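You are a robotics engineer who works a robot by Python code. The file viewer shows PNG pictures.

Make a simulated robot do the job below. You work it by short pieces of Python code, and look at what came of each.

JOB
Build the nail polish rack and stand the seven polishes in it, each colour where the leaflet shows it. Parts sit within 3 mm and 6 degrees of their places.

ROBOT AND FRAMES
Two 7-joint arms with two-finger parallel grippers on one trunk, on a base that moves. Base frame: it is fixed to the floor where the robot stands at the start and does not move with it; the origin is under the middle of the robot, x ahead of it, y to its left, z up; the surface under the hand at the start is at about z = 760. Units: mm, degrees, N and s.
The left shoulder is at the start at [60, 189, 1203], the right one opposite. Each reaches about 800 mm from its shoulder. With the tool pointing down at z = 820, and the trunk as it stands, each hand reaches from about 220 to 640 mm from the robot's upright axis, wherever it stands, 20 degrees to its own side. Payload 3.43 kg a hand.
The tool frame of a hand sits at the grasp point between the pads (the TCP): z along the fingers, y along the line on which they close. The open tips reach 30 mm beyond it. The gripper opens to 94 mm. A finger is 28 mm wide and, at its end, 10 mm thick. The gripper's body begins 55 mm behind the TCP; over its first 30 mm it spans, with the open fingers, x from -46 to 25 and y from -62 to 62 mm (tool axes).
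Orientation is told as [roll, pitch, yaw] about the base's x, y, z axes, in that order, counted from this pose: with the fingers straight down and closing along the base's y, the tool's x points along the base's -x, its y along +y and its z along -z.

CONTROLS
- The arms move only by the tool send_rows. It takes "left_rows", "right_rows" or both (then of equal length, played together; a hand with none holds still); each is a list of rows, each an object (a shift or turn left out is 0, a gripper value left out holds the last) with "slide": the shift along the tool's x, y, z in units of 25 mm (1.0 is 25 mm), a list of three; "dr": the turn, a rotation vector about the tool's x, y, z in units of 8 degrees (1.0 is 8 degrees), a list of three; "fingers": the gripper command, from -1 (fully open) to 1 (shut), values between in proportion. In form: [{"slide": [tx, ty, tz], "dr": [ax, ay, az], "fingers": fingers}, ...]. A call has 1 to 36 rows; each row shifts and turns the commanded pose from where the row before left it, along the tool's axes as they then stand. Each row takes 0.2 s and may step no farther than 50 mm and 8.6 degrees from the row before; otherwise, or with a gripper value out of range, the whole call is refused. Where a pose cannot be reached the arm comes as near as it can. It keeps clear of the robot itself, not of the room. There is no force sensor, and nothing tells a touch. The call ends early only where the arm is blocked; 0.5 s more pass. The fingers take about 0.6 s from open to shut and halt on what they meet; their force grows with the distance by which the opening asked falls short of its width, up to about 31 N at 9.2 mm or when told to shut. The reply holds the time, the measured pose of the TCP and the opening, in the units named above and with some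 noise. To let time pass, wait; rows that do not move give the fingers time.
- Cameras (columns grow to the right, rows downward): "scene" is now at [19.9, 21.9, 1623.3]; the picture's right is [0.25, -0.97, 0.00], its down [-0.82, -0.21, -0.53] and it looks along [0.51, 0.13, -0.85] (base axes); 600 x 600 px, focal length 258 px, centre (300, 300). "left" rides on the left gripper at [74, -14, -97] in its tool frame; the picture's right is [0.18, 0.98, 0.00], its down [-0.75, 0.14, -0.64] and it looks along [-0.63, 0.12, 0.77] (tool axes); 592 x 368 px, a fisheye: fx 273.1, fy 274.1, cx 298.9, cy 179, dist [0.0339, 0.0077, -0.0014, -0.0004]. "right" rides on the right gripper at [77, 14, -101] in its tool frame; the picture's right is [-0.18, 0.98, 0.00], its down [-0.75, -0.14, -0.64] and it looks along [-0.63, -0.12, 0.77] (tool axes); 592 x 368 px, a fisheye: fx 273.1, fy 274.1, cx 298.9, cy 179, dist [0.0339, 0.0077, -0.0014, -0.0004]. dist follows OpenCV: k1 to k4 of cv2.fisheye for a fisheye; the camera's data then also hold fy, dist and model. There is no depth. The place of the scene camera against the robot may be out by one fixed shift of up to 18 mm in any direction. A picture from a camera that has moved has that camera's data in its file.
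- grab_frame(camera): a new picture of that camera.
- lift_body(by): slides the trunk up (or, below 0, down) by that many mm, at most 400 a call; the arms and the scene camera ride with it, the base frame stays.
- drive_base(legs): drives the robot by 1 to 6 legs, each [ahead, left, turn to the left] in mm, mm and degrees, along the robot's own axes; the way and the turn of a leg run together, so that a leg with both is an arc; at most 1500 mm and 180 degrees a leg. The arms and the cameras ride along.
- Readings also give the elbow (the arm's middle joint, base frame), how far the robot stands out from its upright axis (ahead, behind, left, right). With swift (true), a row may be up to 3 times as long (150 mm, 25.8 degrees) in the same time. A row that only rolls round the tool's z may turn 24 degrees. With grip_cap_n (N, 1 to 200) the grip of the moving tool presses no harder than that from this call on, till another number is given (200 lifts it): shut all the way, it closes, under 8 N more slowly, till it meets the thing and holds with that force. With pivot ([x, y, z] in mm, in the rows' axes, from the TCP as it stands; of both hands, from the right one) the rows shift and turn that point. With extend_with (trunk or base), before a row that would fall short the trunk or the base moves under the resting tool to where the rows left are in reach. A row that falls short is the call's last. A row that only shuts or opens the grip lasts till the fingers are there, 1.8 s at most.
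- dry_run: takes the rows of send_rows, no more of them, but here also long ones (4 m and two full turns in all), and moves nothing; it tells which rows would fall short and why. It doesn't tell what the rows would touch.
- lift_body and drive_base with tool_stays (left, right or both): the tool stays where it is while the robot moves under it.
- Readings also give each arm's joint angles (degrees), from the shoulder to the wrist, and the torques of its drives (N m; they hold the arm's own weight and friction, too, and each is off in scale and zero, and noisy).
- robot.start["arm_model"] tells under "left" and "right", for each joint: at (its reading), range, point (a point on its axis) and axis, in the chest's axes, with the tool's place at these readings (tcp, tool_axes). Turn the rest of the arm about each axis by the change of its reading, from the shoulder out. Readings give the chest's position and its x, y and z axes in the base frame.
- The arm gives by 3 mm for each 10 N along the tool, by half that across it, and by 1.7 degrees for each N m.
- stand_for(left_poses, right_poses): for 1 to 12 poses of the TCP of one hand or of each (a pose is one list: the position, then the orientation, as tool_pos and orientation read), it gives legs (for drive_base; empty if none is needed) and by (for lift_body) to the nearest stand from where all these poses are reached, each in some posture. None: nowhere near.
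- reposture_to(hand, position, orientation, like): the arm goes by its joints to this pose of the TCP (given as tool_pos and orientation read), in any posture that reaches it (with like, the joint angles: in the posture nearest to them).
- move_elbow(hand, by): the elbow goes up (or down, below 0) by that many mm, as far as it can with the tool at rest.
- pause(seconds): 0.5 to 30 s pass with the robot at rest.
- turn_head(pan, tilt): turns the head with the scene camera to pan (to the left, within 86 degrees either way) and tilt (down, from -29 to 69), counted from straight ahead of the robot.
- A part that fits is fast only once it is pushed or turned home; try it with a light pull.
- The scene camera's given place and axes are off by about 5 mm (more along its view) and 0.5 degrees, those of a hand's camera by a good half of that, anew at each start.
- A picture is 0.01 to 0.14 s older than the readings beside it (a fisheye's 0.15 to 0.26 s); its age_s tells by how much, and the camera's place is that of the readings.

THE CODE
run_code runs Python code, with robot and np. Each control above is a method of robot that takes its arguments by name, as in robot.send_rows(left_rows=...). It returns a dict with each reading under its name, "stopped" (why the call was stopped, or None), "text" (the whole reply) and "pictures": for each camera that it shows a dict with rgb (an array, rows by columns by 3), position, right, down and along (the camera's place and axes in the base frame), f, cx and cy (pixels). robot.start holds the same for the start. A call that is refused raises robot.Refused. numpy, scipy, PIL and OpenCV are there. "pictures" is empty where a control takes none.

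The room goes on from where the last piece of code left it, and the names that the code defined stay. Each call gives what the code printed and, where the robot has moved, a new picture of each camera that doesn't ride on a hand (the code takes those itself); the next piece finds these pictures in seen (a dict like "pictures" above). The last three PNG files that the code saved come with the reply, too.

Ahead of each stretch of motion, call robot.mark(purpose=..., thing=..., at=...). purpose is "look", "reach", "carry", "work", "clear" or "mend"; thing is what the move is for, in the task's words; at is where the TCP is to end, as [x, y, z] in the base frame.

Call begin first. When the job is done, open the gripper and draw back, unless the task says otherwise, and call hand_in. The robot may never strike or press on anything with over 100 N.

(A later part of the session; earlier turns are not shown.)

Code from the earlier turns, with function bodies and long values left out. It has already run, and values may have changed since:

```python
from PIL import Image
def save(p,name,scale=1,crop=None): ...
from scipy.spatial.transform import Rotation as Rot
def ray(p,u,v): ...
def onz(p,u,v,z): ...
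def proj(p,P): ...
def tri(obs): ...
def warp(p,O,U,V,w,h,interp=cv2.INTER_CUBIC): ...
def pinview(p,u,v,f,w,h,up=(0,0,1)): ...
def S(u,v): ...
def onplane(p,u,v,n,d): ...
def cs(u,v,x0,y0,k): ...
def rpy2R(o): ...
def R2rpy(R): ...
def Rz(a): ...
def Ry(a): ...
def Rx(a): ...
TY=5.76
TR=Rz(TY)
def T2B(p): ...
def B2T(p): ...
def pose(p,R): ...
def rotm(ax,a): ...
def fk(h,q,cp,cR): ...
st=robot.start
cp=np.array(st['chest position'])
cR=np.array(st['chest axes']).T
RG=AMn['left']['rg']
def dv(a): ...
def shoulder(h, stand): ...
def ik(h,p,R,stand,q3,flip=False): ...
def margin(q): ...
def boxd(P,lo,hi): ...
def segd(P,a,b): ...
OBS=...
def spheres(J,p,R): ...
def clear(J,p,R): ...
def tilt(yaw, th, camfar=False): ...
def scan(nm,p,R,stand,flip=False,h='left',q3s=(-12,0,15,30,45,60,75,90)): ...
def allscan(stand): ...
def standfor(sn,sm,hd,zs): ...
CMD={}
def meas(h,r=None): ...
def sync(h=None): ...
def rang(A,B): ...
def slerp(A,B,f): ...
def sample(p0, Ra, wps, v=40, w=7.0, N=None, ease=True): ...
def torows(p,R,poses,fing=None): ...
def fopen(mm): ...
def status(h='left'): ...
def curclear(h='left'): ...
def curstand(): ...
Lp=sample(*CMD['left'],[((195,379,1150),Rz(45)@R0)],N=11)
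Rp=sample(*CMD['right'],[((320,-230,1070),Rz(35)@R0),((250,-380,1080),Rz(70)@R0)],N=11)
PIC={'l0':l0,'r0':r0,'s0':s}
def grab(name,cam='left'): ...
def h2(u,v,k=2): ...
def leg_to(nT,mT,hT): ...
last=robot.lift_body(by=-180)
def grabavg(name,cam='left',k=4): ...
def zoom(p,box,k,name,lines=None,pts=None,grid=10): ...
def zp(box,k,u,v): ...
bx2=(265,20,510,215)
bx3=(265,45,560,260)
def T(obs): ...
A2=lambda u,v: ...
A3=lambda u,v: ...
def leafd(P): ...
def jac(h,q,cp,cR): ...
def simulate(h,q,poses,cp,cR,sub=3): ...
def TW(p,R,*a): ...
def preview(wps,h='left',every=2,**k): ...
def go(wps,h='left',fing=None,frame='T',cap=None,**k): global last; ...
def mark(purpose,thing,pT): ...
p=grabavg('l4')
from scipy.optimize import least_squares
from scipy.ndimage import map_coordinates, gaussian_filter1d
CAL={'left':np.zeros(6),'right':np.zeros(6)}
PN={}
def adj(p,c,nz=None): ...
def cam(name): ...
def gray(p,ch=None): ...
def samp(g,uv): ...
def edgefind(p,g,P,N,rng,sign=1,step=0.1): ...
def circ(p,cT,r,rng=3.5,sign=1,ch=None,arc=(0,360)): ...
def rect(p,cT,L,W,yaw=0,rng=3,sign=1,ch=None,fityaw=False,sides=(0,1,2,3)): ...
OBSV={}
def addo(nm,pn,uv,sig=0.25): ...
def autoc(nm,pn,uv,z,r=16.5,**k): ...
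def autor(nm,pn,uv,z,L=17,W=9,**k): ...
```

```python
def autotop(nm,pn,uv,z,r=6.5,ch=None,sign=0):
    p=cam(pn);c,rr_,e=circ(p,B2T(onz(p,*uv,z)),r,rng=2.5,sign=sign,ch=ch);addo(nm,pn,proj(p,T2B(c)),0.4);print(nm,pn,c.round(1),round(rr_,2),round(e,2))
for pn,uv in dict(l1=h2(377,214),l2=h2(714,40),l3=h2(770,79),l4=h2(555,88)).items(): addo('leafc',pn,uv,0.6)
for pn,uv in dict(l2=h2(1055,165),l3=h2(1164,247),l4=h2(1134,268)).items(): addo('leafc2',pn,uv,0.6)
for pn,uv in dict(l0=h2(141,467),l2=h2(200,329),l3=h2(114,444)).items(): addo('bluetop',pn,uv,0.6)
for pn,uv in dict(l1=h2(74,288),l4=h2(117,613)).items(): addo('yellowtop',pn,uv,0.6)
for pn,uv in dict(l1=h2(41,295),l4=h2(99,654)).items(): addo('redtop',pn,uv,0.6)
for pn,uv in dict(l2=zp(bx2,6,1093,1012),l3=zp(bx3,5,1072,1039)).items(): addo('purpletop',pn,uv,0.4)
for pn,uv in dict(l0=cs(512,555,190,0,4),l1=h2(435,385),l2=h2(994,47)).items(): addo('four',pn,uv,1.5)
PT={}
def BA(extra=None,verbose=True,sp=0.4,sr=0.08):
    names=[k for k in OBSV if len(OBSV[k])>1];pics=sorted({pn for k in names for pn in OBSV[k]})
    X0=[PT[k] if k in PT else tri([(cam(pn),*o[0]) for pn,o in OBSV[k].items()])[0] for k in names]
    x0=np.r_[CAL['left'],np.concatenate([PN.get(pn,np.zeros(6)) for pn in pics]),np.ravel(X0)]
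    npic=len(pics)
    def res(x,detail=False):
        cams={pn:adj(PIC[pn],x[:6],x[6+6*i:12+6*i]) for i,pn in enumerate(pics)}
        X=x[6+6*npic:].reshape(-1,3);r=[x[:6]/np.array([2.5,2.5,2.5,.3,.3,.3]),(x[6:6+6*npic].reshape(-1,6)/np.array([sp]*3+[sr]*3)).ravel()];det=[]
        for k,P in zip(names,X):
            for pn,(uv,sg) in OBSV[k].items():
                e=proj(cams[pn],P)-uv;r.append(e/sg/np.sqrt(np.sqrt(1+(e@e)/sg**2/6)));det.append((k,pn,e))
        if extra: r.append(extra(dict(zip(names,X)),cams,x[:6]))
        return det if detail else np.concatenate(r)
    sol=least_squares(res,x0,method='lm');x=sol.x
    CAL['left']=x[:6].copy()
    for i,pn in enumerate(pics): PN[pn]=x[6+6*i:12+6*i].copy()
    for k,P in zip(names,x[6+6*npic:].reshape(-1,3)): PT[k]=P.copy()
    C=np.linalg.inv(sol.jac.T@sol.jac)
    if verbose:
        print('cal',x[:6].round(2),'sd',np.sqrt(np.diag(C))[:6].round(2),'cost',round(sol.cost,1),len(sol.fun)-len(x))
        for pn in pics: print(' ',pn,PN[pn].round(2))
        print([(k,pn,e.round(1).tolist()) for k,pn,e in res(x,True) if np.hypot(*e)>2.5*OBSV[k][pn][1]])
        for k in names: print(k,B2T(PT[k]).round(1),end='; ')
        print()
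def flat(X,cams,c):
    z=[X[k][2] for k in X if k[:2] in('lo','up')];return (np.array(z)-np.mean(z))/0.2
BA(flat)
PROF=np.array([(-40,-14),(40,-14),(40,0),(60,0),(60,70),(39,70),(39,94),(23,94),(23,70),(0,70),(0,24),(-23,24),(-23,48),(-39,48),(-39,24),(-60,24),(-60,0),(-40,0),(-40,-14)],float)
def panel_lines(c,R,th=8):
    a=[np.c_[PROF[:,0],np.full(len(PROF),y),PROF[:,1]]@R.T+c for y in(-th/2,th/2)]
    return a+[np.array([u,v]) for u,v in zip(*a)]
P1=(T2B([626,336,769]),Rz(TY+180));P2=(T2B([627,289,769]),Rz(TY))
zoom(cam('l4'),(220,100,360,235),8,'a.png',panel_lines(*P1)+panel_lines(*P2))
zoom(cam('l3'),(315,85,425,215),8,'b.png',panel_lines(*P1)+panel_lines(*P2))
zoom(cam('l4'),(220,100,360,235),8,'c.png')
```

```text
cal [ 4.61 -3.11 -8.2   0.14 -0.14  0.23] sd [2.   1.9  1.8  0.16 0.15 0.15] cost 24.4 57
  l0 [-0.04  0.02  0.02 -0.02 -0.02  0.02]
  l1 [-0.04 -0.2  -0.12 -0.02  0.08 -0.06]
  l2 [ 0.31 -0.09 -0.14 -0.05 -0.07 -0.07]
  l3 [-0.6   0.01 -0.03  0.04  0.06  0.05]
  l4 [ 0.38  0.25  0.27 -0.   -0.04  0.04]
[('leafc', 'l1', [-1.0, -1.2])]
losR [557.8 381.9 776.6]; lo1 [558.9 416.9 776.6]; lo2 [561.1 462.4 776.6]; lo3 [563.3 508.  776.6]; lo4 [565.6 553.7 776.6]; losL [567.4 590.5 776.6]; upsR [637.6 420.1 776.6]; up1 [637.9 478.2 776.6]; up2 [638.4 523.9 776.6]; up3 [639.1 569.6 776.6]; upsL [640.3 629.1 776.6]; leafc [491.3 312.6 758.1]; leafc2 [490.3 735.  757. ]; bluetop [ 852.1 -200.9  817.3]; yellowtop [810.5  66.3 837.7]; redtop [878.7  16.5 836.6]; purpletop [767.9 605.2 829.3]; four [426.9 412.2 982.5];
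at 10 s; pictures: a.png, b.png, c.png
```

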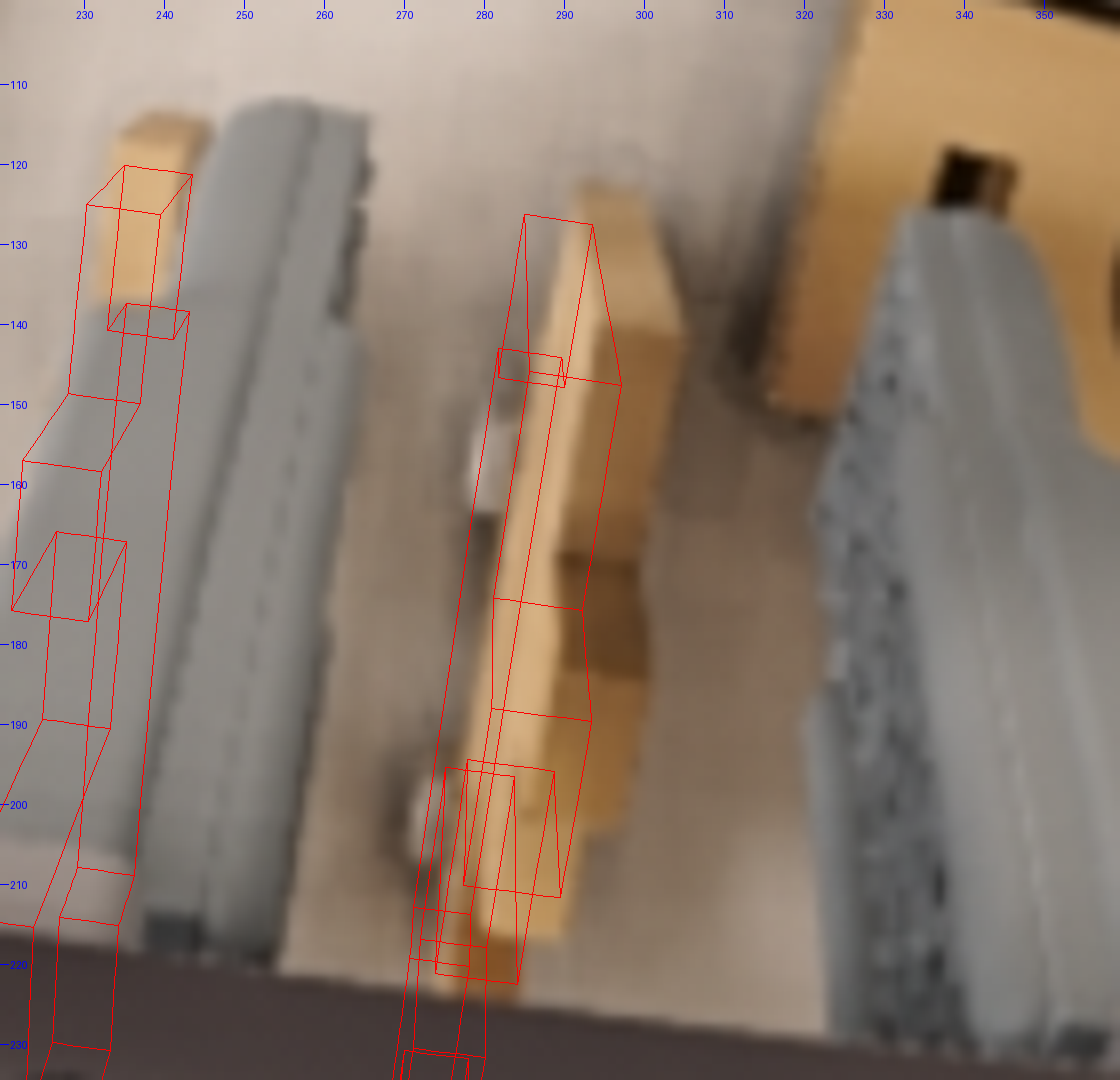

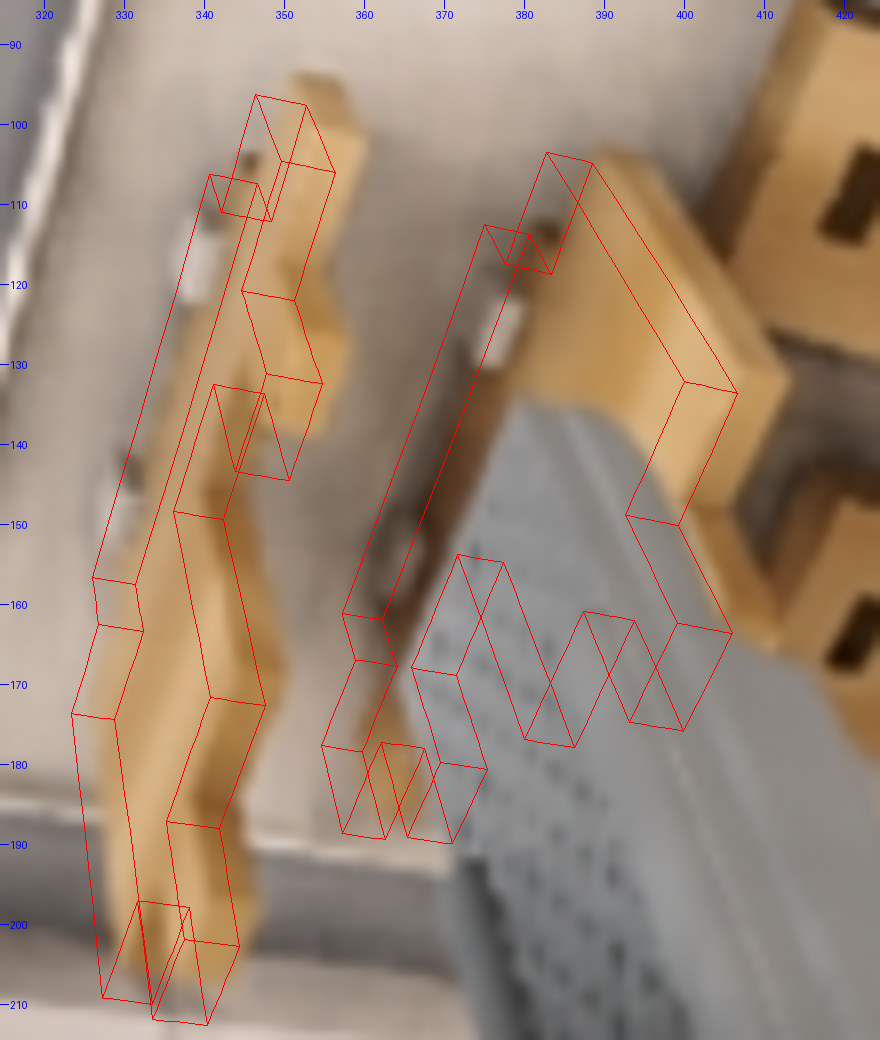

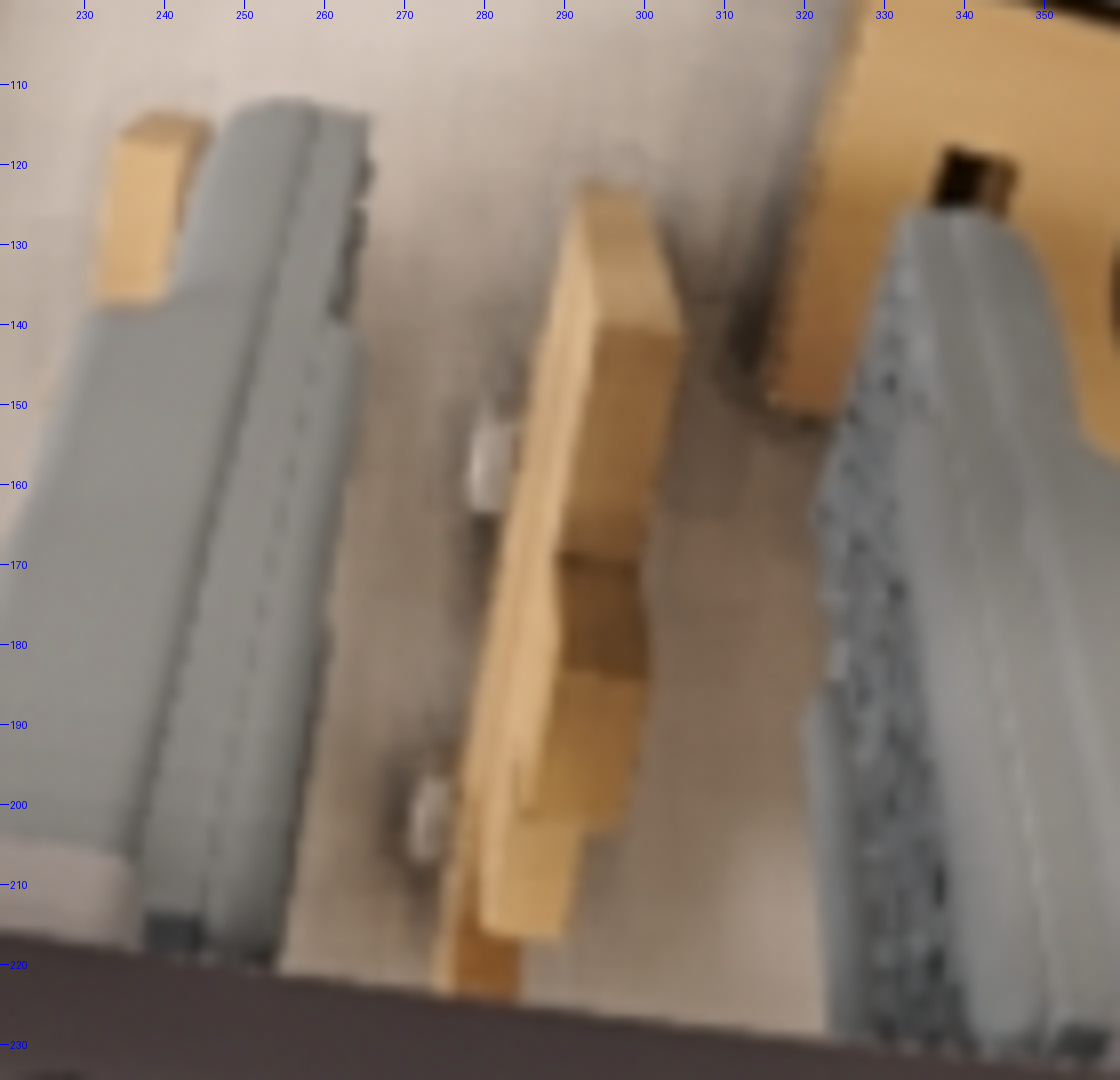

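```python
b4=(220,100,360,235);b3=(315,85,425,215)
def toolcam(pn,c=None):
    # camera in the tool frame
    p=PIC['l4'];Rt=np.array([[0.18,0.98,0],[-0.75,0.14,-0.64],[-0.63,0.12,0.77]])
    q=dict(PIC[pn]);q.update(position=CT0[0],right=CT0[1][:,0],down=CT0[1][:,1],along=CT0[1][:,2]);return adj(q,CAL['left'] if c is None else c)
ts=[];Rs=[]
for k in('l1','l2','l3','l4'):
    p=PIC[k];tp,tR=p['tool'];ts.append(tR.T@(p['position']-tp));Rs.append(tR.T@np.array([p['right'],p['down'],p['along']]).T);print(ts[-1].round(2),Rs[-1].round(4).ravel())
CT0=(np.mean(ts,0),Rot.from_matrix(np.array(Rs)).mean().as_matrix())
c=Image.new('RGB',(1440,960))
for i,(pn,u,v) in enumerate([('l3',212,110),('l3',380,140),('l4',262,116),('l4',335,128)]): c.paste(zoom(PIC[pn],(u-15,v-15,u+15,v+15),12,None,grid=5),(i*360,0))
for i,(pn,u,v) in enumerate([('l4',163,230),('l4',227,241),('l4',381,258),('l4',432,260)]): c.paste(zoom(PIC[pn],(u-15,v-15,u+15,v+15),12,None,grid=5),(i*360,400))
c.save('a.png')
```

```text
[ 73.84 -13.78 -97.03] [ 1.859e-01 -7.528e-01 -6.316e-01  9.825e-01  1.429e-01  1.187e-01
  8.000e-04 -6.426e-01  7.661e-01]
[ 75.21 -14.87 -96.26] [ 0.1846 -0.753  -0.6316  0.9829  0.1427  0.1172  0.0019 -0.6423  0.7664]
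[ 73.97 -14.81 -96.83] [ 1.847e-01 -7.534e-01 -6.310e-01  9.828e-01  1.417e-01  1.183e-01
  3.000e-04 -6.421e-01  7.666e-01]
[ 73.76 -16.32 -95.27] [ 1.840e-01 -7.524e-01 -6.325e-01  9.830e-01  1.405e-01  1.188e-01
 -5.000e-04 -6.435e-01  7.654e-01]
at 10 s; pictures: a.png
```

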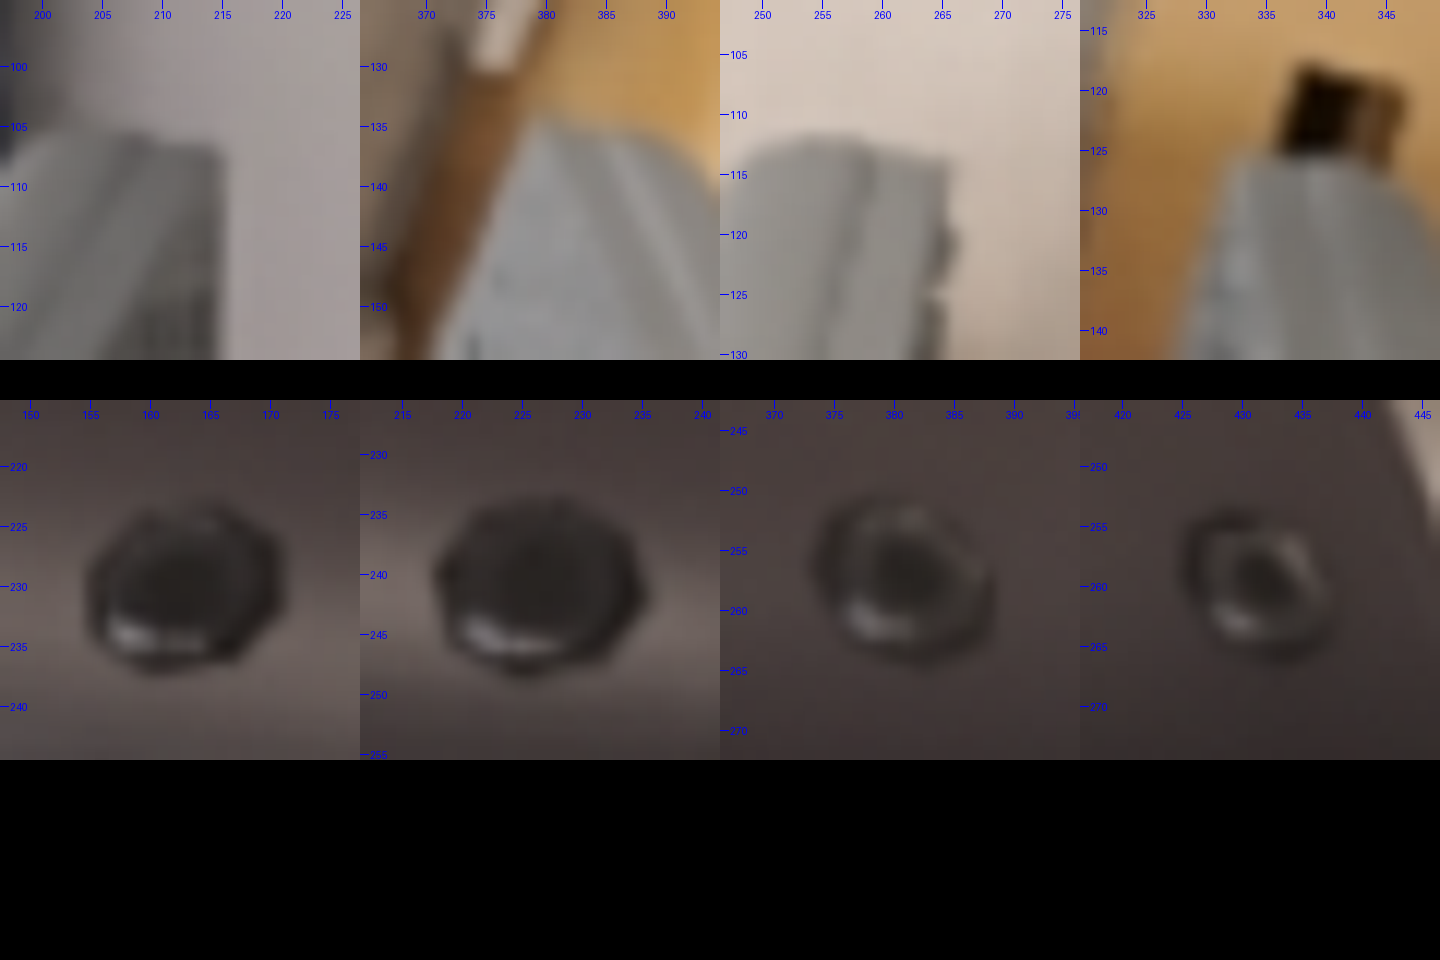

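```python
print(PIC['l4']['spread'],PIC['l4']['position'],robot.grab_frame(camera='left')['pictures']['left']['position'],last['left_tool_pos'])
CT0=(np.array([74.0,-14.4,-97.0]),CT0[1])
FO=[((215.3,106.6),-47.0),((378.6,133.7),47.0),((265.6,113.5),-18.15),((332.2,124.7),18.15)]
def fingerfit(c):
    tc=toolcam('l4',c)
    f=lambda x:np.concatenate([proj(tc,np.array([x[0],x[1]+y+np.sign(y)*x[3],x[2]]))-uv for uv,y in FO])
    so=least_squares(f,[10,0,30,0]);return so.x.round(2),so.fun.round(1)
print(fingerfit(np.zeros(6)));print(fingerfit(CAL['left']))
SC=[(162.9,230.2),(226.6,241.1),(381.0,257.5),(431.4,259.7)]
tc=toolcam('l4')
for z in(-65,-62,-58):print([onz(tc,*uv,z).round(1) for uv in SC])
```

```text
[0. 0. 0.] [ 489.2  370.3 1013.6] [ 489.2  370.3 1013.6] [527.9, 390.4, 900.1]
(array([ 3.77, -1.03, 40.63,  1.  ]), array([-0., -0., -0.,  0.,  0.,  0.,  0., -0.]))
(array([12.41,  1.78, 36.54,  1.  ]), array([-0.1,  0.3,  0.1, -0.3, -0. ,  0.2,  0. , -0.2]))
[array([ 32.1, -33.6, -65. ]), array([ 32. , -18.5, -65. ]), array([ 31.7,  18.4, -65. ]), array([ 31.7,  33.5, -65. ])]
[array([ 27.9, -35.4, -62. ]), array([ 27.8, -19.1, -62. ]), array([ 27.5,  20.8, -62. ]), array([ 27.5,  37.2, -62. ])]
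[array([ 22.4, -37.9, -58. ]), array([ 22.2, -19.9, -58. ]), array([ 22. ,  24.1, -58. ]), array([ 22. ,  42.1, -58. ])]
at 10 s; pictures: none, as the robot has not moved
```

```python
import inspect
def BA(extra=None,verbose=True,sp=0.25,sr=0.04,show=True):
    names=[k for k in OBSV if len(OBSV[k])>1];pics=sorted({pn for k in names for pn in OBSV[k]})
    X0=[PT[k] if k in PT else tri([(cam(pn),*o[0]) for pn,o in OBSV[k].items()])[0] for k in names]
    x0=np.r_[CAL['left'],np.concatenate([PN.get(pn,np.zeros(6)) for pn in pics]),np.ravel(X0),12,30,1]
    npic=len(pics)
    def res(x,detail=False):
        cams={pn:adj(PIC[pn],x[:6],x[6+6*i:12+6*i]) for i,pn in enumerate(pics)}
        X=x[6+6*npic:-3].reshape(-1,3);r=[x[:6]/np.array([3,3,8,.3,.3,.3]),(x[6:6+6*npic].reshape(-1,6)/np.array([sp]*3+[sr]*3)).ravel()];det=[]
        for k,P in zip(names,X):
            for pn,(uv,sg) in OBSV[k].items():
                e=proj(cams[pn],P)-uv;r.append(e/sg/np.sqrt(np.sqrt(1+(e@e)/sg**2/6)));det.append((k,pn,e))
        tc=toolcam('l4',x[:6])
        for uv,y in FO: r.append((proj(tc,np.array([x[-3],y+np.sign(y)*x[-1],x[-2]]))-uv)/0.6)
        r.append([(x[-2]-30)/2.5])
        if extra: r.append(extra(dict(zip(names,X)),cams,x[:6]))
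        return det if detail else np.concatenate(r)
    sol=least_squares(res,x0,method='lm');x=sol.x
    CAL['left']=x[:6].copy()
    for i,pn in enumerate(pics): PN[pn]=x[6+6*i:12+6*i].copy()
    for k,P in zip(names,x[6+6*npic:-3].reshape(-1,3)): PT[k]=P.copy()
    C=np.linalg.inv(sol.jac.T@sol.jac)
    if verbose:
        print('cal',x[:6].round(2),'sd',np.sqrt(np.diag(C))[:6].round(2),'cost',round(sol.cost,1),len(sol.fun)-len(x),'tip',x[-3:].round(1))
        for pn in pics: print(' ',pn,PN[pn].round(2))
        print([(k,pn,e.round(1).tolist()) for k,pn,e in res(x,True) if np.hypot(*e)>2.5*OBSV[k][pn][1]])
        if show:
            for k in names: print(k,B2T(PT[k]).round(1),end='; ')
        print()
BA(flat)
Z4=lambda u,v:('l4',zp(b4,8,u,v));Z3=lambda u,v:('l3',zp(b3,8,u,v))
O1=[((60,4,0),Z4(577,180)),((60,-4,0),Z4(642,188)),((60,4,70),Z4(597,325)),((60,-4,70),Z4(685,336)),((39,4,70),Z4(556,550)),((39,-4,70),Z4(641,560)),((39,4,94),Z4(547,667)),((39,-4,94),Z4(648,680)),((23,4,94),Z4(524,820)),((23,-4,94),Z4(618,832)),((0,4,70),Z4(479,932)),((0,-4,70),Z4(562,941)),
 ((60,4,0),Z3(598,147)),((60,-4,0),Z3(645,156)),((60,-4,70),Z3(794,380))]
O2=[((-60,-4,0),Z3(290,70)),((-60,4,0),Z3(338,76)),((-60,-4,24),Z3(318,133)),((-60,4,24),Z3(369,141)),((-23,4,48),Z3(324,441)),((0,4,70),Z3(290,668)),((39,4,94),Z3(228,990)),((39,-4,94),Z3(170,983)),((-60,-4,0),Z4(158,112)),((-60,4,0),Z4(215,122)),((-60,-4,24),Z4(120,135)),((-60,4,24),Z4(185,143))]
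def fitpose(O,c0,R0_,sig=(50,50,50,2,0.3,5),cams=None):
    cams=cams or {pn:cam(pn) for _,(pn,_2) in O}
    def mk(x): return c0+TR@x[:3],TR@Rot.from_rotvec(np.radians(x[3:])).as_matrix()@TR.T@R0_
    def f(x):
        c,R=mk(x);return np.r_[np.concatenate([(proj(cams[pn],c+R@np.array(l,float))-uv)/0.5 for l,(pn,uv) in O]),x/np.array(sig)]
    so=least_squares(f,np.zeros(6),loss='soft_l1');c,R=mk(so.x)
    print(B2T(c).round(1),so.x[3:].round(2),(so.fun[:-6]*.5).round(1));return c,R
P1=fitpose(O1,*P1);P2=fitpose(O2,*P2)
zoom(cam('l4'),b4,8,'a.png',panel_lines(*P1)+panel_lines(*P2))
zoom(cam('l3'),b3,8,'b.png',panel_lines(*P1)+panel_lines(*P2))
zoom(cam('l2'),(310,45,385,140),10,'c.png',panel_lines(*P1)+panel_lines(*P2))
```

```text
cal [  4.07  -2.9  -16.05  -0.3   -0.34   0.28] sd [0.41 1.59 1.63 0.13 0.12 0.11] cost 19.6 63 tip [16.  29.8  1. ]
  l0 [ 0.01  0.    0.01 -0.   -0.01  0.01]
  l1 [-0.08 -0.06 -0.09 -0.    0.04 -0.02]
  l2 [ 0.2  -0.11 -0.05 -0.02 -0.03 -0.04]
  l3 [-0.14  0.08  0.07  0.03  0.01  0.01]
  l4 [ 0.01  0.08  0.06 -0.01 -0.    0.02]
[('leafc', 'l1', [-0.3, -1.7])]
losR [556.9 380.2 783. ]; lo1 [558.1 415.2 783. ]; lo2 [560.5 460.8 783. ]; lo3 [562.9 506.5 783. ]; lo4 [565.3 552.3 783. ]; losL [567.2 589.1 783. ]; upsR [637.3 418.6 783. ]; up1 [637.8 476.8 783. ]; up2 [638.5 522.6 783. ]; up3 [639.3 568.5 783. ]; upsL [640.6 628.2 783. ]; leafc [490.3 310.5 766.2]; leafc2 [490.5 734.  762.7]; bluetop [ 846.9 -201.7  828.8]; yellowtop [808.6  63.2 847.2]; redtop [876.5  13.4 846.9]; purpletop [767.5 603.  837.5]; four [424.5 410.3 989.2]; 
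[619.3 338.3 777.9] [ 0.7  -0.22 -1.28] [ 0.5 -0.6  0.9 -0.  -0.2 -0.5  0.4  0.2 -0.6  0.2 -0.   0.8  0.7 -1.2
  0.8 -0.8 -0.7  2.3 -0.3  2.7  0.1  0.3  0.1  0.7 -0.5 -1.8 -0.6 -1.4
 -0.7 -0.7]
[618.7 289.  776.6] [ 0.46 -0.16 -0.9 ] [-0.3 -1.6  0.1 -0.9 -0.5 -1.3 -0.1 -0.8 -0.8  0.5  0.   0.4 -0.2  0.6
  0.2  0.5 -0.1 -0.5  1.3 -0.5  0.   0.9  1.2  1.3]
at 10 s; pictures: a.png, b.png, c.png
```

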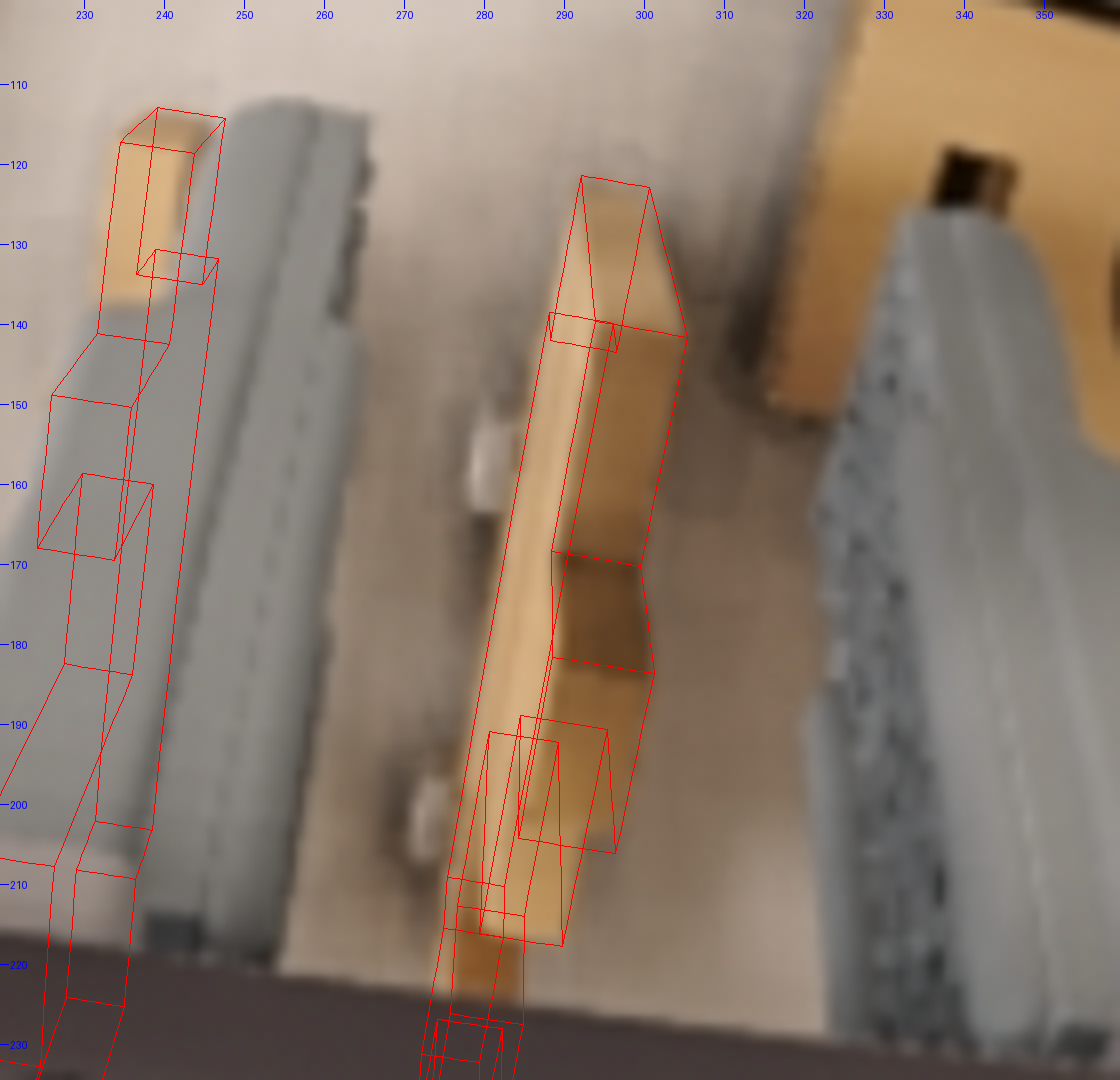

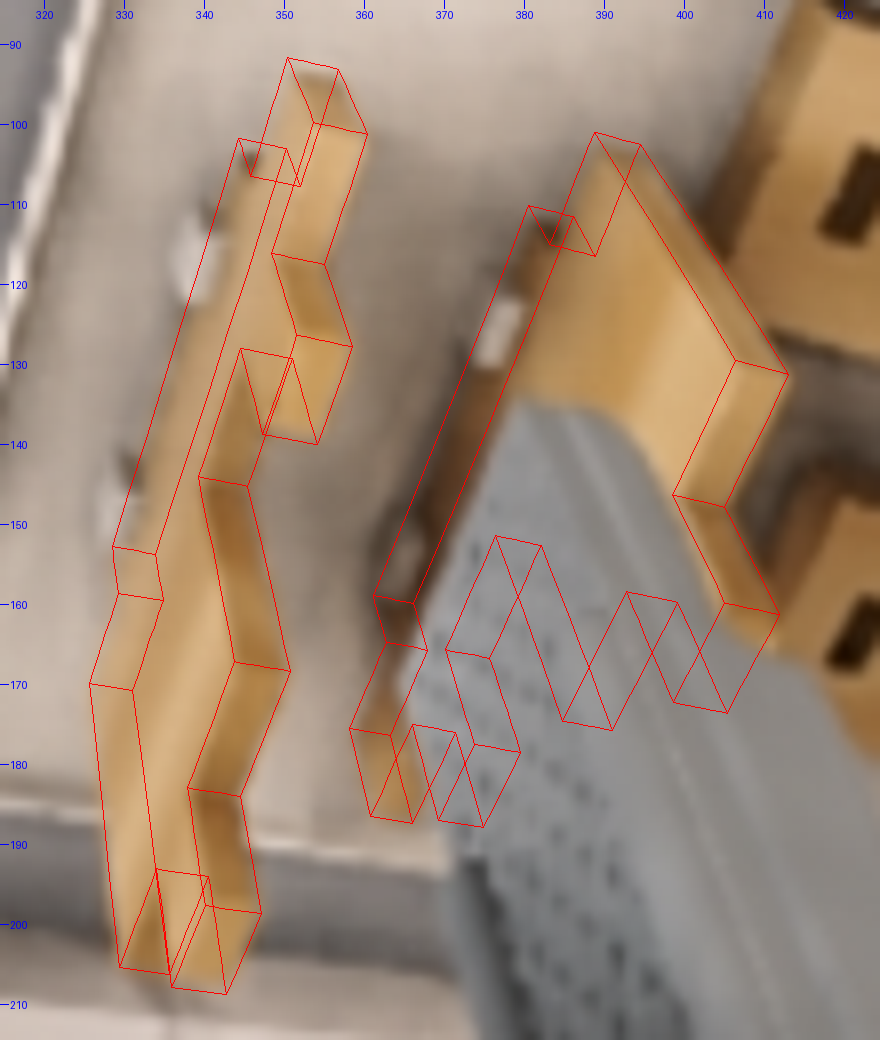

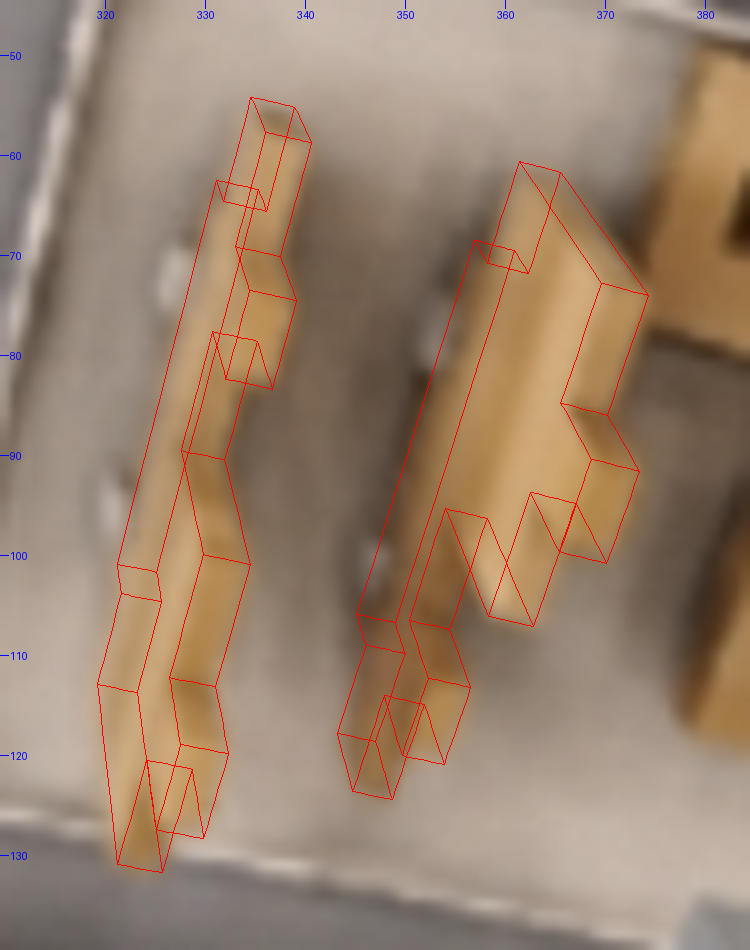

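```python
OBS['wall']=lambda P:935-P[:,0]
def spheres(J,p,R):
    C=[];r=[]
    for a,b,ra,rb in[(0,1,62,62),(1,2,62,60),(2,3,60,44),(3,4,44,40)]:
        for k in np.linspace(0,1,7): C.append(J[a]*(1-k)+J[b]*k);r.append(ra*(1-k)+rb*k)
    for loc,rr in[((0,0,-170),38),((0,0,-135),40),((-10,35,-85),38),((-10,-35,-85),38),((88,-12,-108),24)]:
        C.append(p+R@np.array(loc,float));r.append(rr)
    return np.array(C),np.array(r)
p2=cam('l2');print(rect(p2,B2T(onz(p2,*zp(bx2,6,137,889),783)),80,9,fityaw=True))
for u,v in[(104,737),(62,1015),(630,1085),(630,812)]:print(B2T(onz(p2,*zp(bx2,6,u,v),783)).round(1))
print('wall/table',[B2T(onz(p2,*h2(u,v),760)).round() for u,v in[(430,378),(700,415),(921,443),(150,335)]])
G=B2T(P1[0]+P1[1]@np.array([22,0,46]));print(G)
ps=preview([(G,tilt(-1.2,-20),25),(G+[0,0,28],tilt(-1.2,-20),20),((605,385,875),tilt(50,-20)),((670,435,882),tilt(120,-20)),((780,452,875),tilt(180,-20)),((842,452,860),tilt(180,-20))],every=3)
```

```text
(array([821.19747517, 242.98321725, 783.        ]), np.float64(81.10000000000001), np.float64(6.500000000000012), np.float64(0.6666352440043541))
[755.4 221.6 783. ]
[886.5 222.9 783. ]
[884.1 460.1 783. ]
[751.7 412.4 783. ]
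wall/table [array([936.,  71., 760.]), array([938., 427., 760.]), array([946., 808., 760.]), array([ 938., -372.,  760.])]
[597.07580441 338.22234575 823.83920476]
0 [570. 335. 889.] [ 70.  17.  22. 105. -10.  53. -18.] err 0.0 0.0 {'shelf': 48, 'up': 156, 'leaf': 46, 'wall': 261, 'lwall': 392}
3 [597. 338. 826.] [ 69.  29.  24.  96. -11.  49. -16.] err 0.0 0.0 {'shelf': 40, 'up': 163, 'leaf': 80, 'wall': 228, 'lwall': 390}
6 [599. 349. 857.] [ 72.  31.  14.  99.  -7.  55. -11.] err 0.0 0.0 {'shelf': 33, 'up': 154, 'leaf': 90, 'wall': 227, 'lwall': 372}
9 [602. 367. 866.] [ 77.  43.  -8. 110.  -1.  55.  -1.] err 9.1 0.2 {'shelf': 39, 'up': 153, 'leaf': 76, 'wall': 239, 'lwall': 349}
12 [606. 386. 875.] [ 82.  43.  -8. 110.   6.  55.  10.] err 20.6 0.4 {'shelf': 54, 'up': 158, 'leaf': 76, 'wall': 254, 'lwall': 331}
15 [625. 400. 877.] [ 86.  43.  -8. 110.  13.  55.  21.] err 39.2 1.2 {'shelf': 68, 'up': 165, 'leaf': 76, 'wall': 259, 'lwall': 308}
18 [644. 415. 879.] [ 88.  38.  -8. 110.  19.  55.  36.] err 47.6 0.1 {'shelf': 66, 'up': 165, 'leaf': 86, 'wall': 255, 'lwall': 301}
21 [663. 430. 881.] [89. 46. -8. 97. 23. 54. 54.] err 0.0 0.0 {'shelf': 53, 'up': 174, 'leaf': 67, 'wall': 216, 'lwall': 266}
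24 [694. 439. 880.] [88. 47. -9. 96. 27. 48. 72.] err 0.0 0.0 {'shelf': 47, 'up': 173, 'leaf': 65, 'wall': 177, 'lwall': 270}
27 [732. 445. 878.] [84. 49. -9. 94. 28. 41. 94.] err 0.0 0.0 {'shelf': 34, 'up': 171, 'leaf': 61, 'wall': 133, 'lwall': 269}
30 [769. 450. 876.] [ 80.  52. -10.  90.  23.  35. 122.] err 0.0 0.0 {'shelf': 18, 'up': 172, 'leaf': 54, 'wall': 95, 'lwall': 273}
33 [842. 452. 860.] [ 75.  65. -13.  70.  15.  42. 140.] err 0.0 0.0 {'shelf': 8, 'up': 211, 'leaf': 22, 'wall': 23, 'lwall': 275}
at 10 s; pictures: none, as the robot has not moved
```

```python
def true_tool(p=None):
    p=p or robot.grab_frame(camera='left')['pictures']['left']
    Rc=np.array([p['right'],p['down'],p['along']]).T;U,_,Vt=np.linalg.svd(Rc);R=U@Vt@CT0[1].T
    return p['position']-R@CT0[0],R
def grip(v,h='left',cap=None):
    global last
    kw={h+'_rows':[dict(fingers=float(v))]}
    if cap: kw['grip_cap_n']=cap
    last=robot.send_rows(**kw);status(h)
def tt():
    p,R=true_tool();print('cam-derived tool',B2T(p).round(1),'err',B2T(p-CMD['left'][0]).round(1),np.degrees(Rot.from_matrix(TR.T@R@CMD['left'][1].T@TR).as_rotvec()).round(2));return p,R
tp,tR=tt()
G=B2T(P1[0]+P1[1]@np.array([28,0,65]));print(G)
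off=B2T(tp-CMD['left'][0])
mark('reach','side panel',G)
go([(G-off,tilt(-1.0,-20))],v=22)
tt();save(grabavg('l5'),'a.png',2)
```

```text
cam-derived tool [564.2 333.6 898.4] err [-0.8 -1.4 -1.6] [-0.04  0.05 -0.1 ]
[591.00159101 338.12562413 842.81536287]
t 10.9 stop None | left T-pos [593.4 338.7 842.7] err(T) [ 1.6 -0.9 -1.7] rot [-0.1  0.1  0.2] gap 36.3 q [69.2, 26.3, 23.5, 97.9, -10.5, 51.2, -16.9] chestz 1027.8 clr {'shelf': 41, 'up': 158, 'leaf': 78, 'wall': 234, 'lwall': 388}
cam-derived tool [592.2 337.9 842.9] err [ 0.5 -1.6 -1.5] [-0.1   0.07  0.01]
at 11 s; pictures: scene, a.png
```

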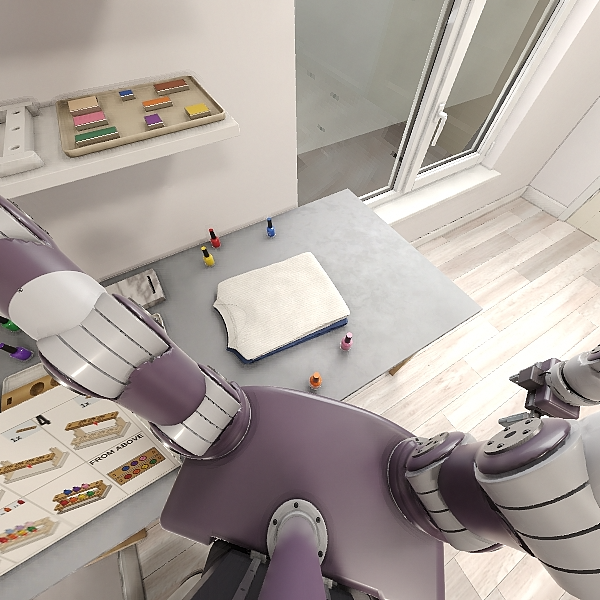

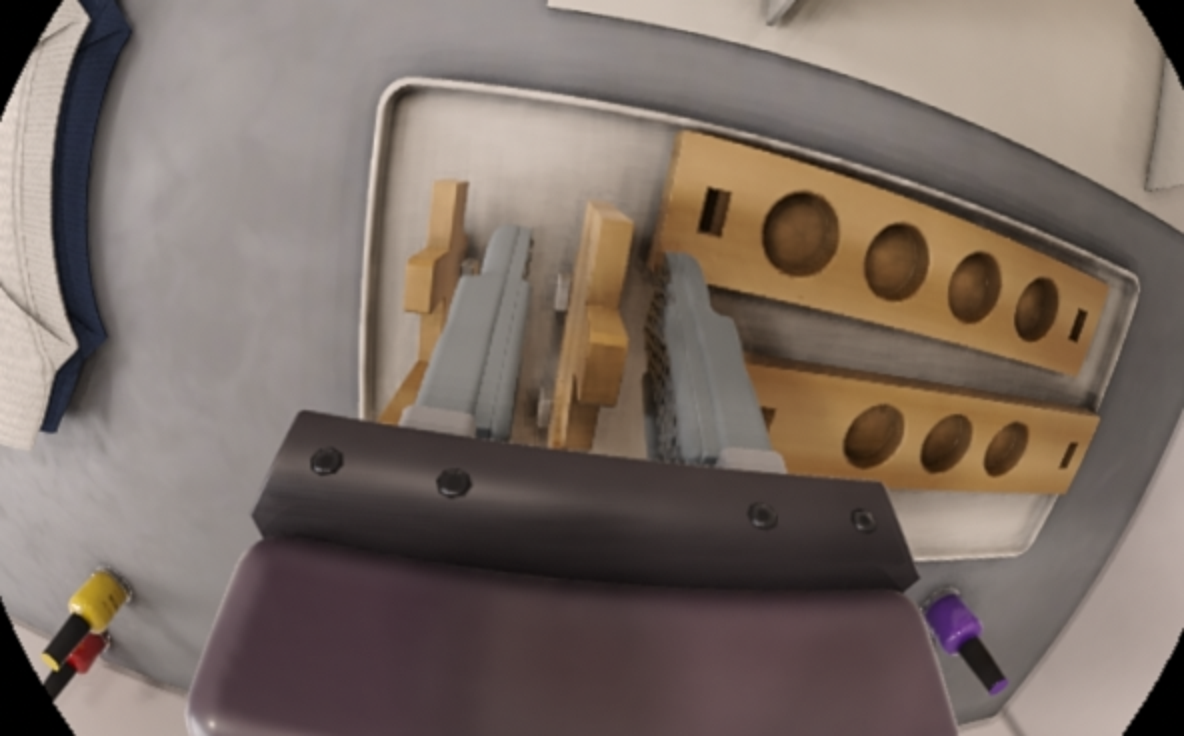

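```python
def track(pn,names):
    p=cam(pn)
    for nm in names:
        c0=B2T(PT[nm])
        if nm[2]=='s': c,L,W,y=rect(p,c0,16.5,8.5,yaw=BY[nm[:2]]);e=(round(L,1),round(W,1))
        else: c,r_,e=circ(p,c0,16);e=(round(r_,2),round(e,2))
        addo(nm,pn,proj(p,T2B(c)),0.25);print(nm,(c-c0).round(1),e)
BY=dict(lo=-2.8,up=-0.9)
track('l5',['losR','lo1','lo2','lo3','lo4','losL','up1','up2','up3','upsL'])
addo('leafc','l5',h2(548,6),0.7);addo('leafc2','l5',h2(1147,190),1.0);addo('yellowtop','l5',h2(51,661),0.7);addo('purpletop','l5',h2(998,686),0.7)
BA(flat)
grip(1)
tt();p=grabavg('l6')
b6=(250,85,350,235)
c=Image.new('RGB',(1600,1200));c.paste(zoom(cam('l5'),b6,8,None,panel_lines(*P1)),(0,0));c.paste(zoom(cam('l6'),b6,8,None),(800,0));c.save('a.png')
```

```text
losR [-0.9  0.1  0. ] (np.float64(16.6), np.float64(9.0))
lo1 [-0.3  0.2  0. ] (np.float64(16.05), 0.1)
lo2 [-0.4 -0.2  0. ] (np.float64(16.02), 0.1)
lo3 [-0.4 -0.6  0. ] (np.float64(15.98), 0.1)
lo4 [-0.5 -1.3  0. ] (np.float64(15.84), 0.11)
losL [-0.6 -1.5  0. ] (np.float64(16.4), np.float64(8.4))
up1 [-0.9 -0.6  0. ] (np.float64(16.02), 0.11)
up2 [-0.8 -1.1  0. ] (np.float64(15.91), 0.2)
up3 [-0.9 -1.6  0. ] (np.float64(15.86), 0.2)
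upsL [-1.  -2.2  0. ] (np.float64(16.6), np.float64(8.5))
cal [  4.11  -3.64 -16.95  -0.26  -0.26   0.24] sd [0.36 1.52 1.58 0.13 0.1  0.11] cost 72.1 91 tip [17.3 29.6  1. ]
  l0 [ 0.01 -0.01  0.02 -0.01 -0.01  0.  ]
  l1 [-0.08 -0.06 -0.09 -0.    0.04 -0.02]
  l2 [ 0.25 -0.1  -0.01 -0.01 -0.04 -0.05]
  l3 [-0.17  0.07  0.03  0.02  0.01  0.01]
  l4 [-0.17  0.17 -0.17 -0.04  0.01  0.04]
  l5 [ 0.16 -0.07  0.23  0.04 -0.01  0.  ]
[('leafc', 'l1', [-0.1, -1.5]), ('leafc2', 'l5', [25.8, 25.6])]
losR [555.2 380.7 782.4]; lo1 [556.8 415.9 782.4]; lo2 [559.1 461.6 782.4]; lo3 [561.4 507.4 782.4]; lo4 [563.7 553.3 782.4]; losL [565.5 590.2 782.4]; upsR [636.1 419.3 782.4]; up1 [636.6 477.6 782.4]; up2 [637.2 523.6 782.4]; up3 [637.9 569.5 782.4]; upsL [639.2 629.4 782.4]; leafc [488.8 310.6 766.8]; leafc2 [488.2 735.9 761.4]; bluetop [ 846.4 -201.4  828.4]; yellowtop [811.9  61.2 844.7]; redtop [876.6  13.3 846.3]; purpletop [765.8 603.7 837.5]; four [423.1 410.3 989.5]; 
t 12.0 stop None | left T-pos [593.  339.  842.8] err(T) [ 1.2 -0.5 -1.6] rot [0.1 0.  0.3] gap 11.4 q [69.0, 26.2, 23.5, 98.0, -10.7, 51.2, -16.4] chestz 1027.6 clr {'shelf': 42, 'up': 158, 'leaf': 78, 'wall': 234, 'lwall': 388}
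cam-derived tool [591.8 338.1 844.1] err [ 0.  -1.4 -0.3] [0.17 0.19 0.2 ]
at 12 s; pictures: scene, a.png
```

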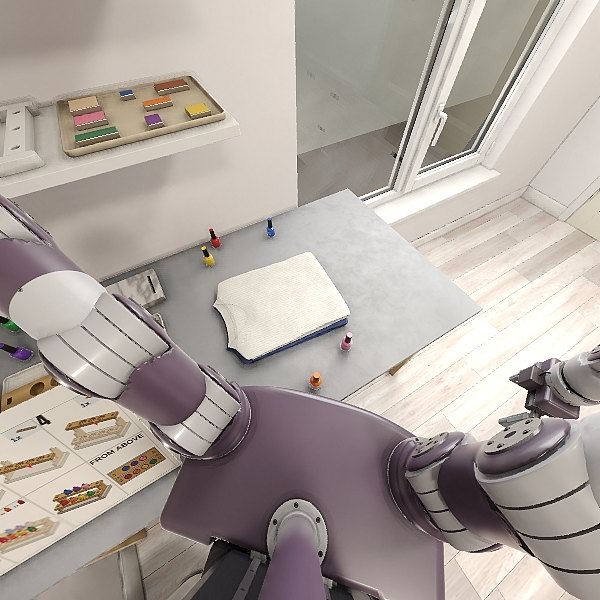

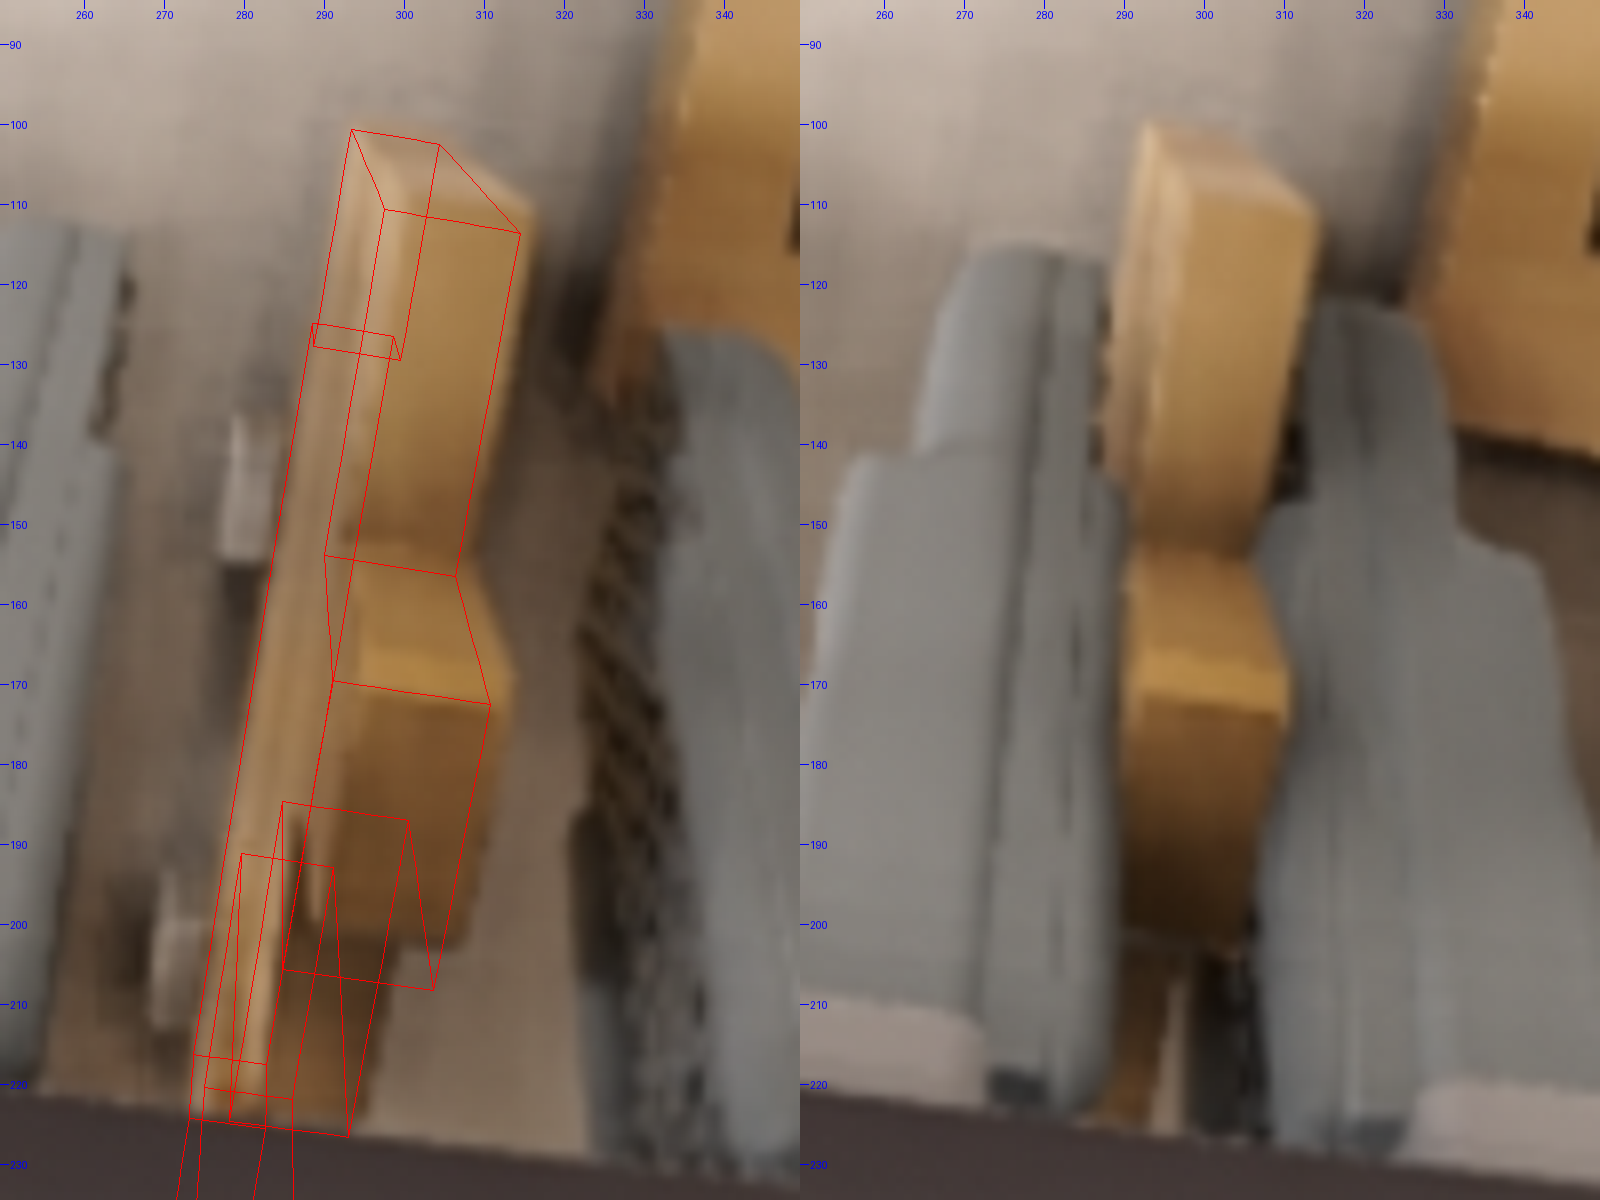

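```python
def cT(h='left'): return B2T(CMD[h][0]),TR.T@CMD[h][1]
p,R=cT()
mark('carry','side panel',[846,452,848])
go([(p+[0,0,27],R)],v=12)
tt();grabavg('l7')
c=Image.new('RGB',(1600,1200));c.paste(zoom(cam('l6'),b6,8,None),(0,0));c.paste(zoom(cam('l7'),b6,8,None),(800,0));c.save('a.png');save(PIC['l7'],'b.png',2)
```

```text
t 13.4 stop None | left T-pos [592.9 337.1 869.8] err(T) [ 1.2 -2.4 -1.6] rot [-0.2  0.1  0.2] gap 11.4 q [69.0, 23.2, 21.8, 98.8, -9.9, 55.1, -17.6] chestz 1027.6 clr {'shelf': 36, 'up': 153, 'leaf': 74, 'wall': 235, 'lwall': 389}
cam-derived tool [591.5 337.  870.1] err [-0.3 -2.6 -1.2] [-0.22  0.25  0.09]
at 13 s; pictures: scene, a.png, b.png
```

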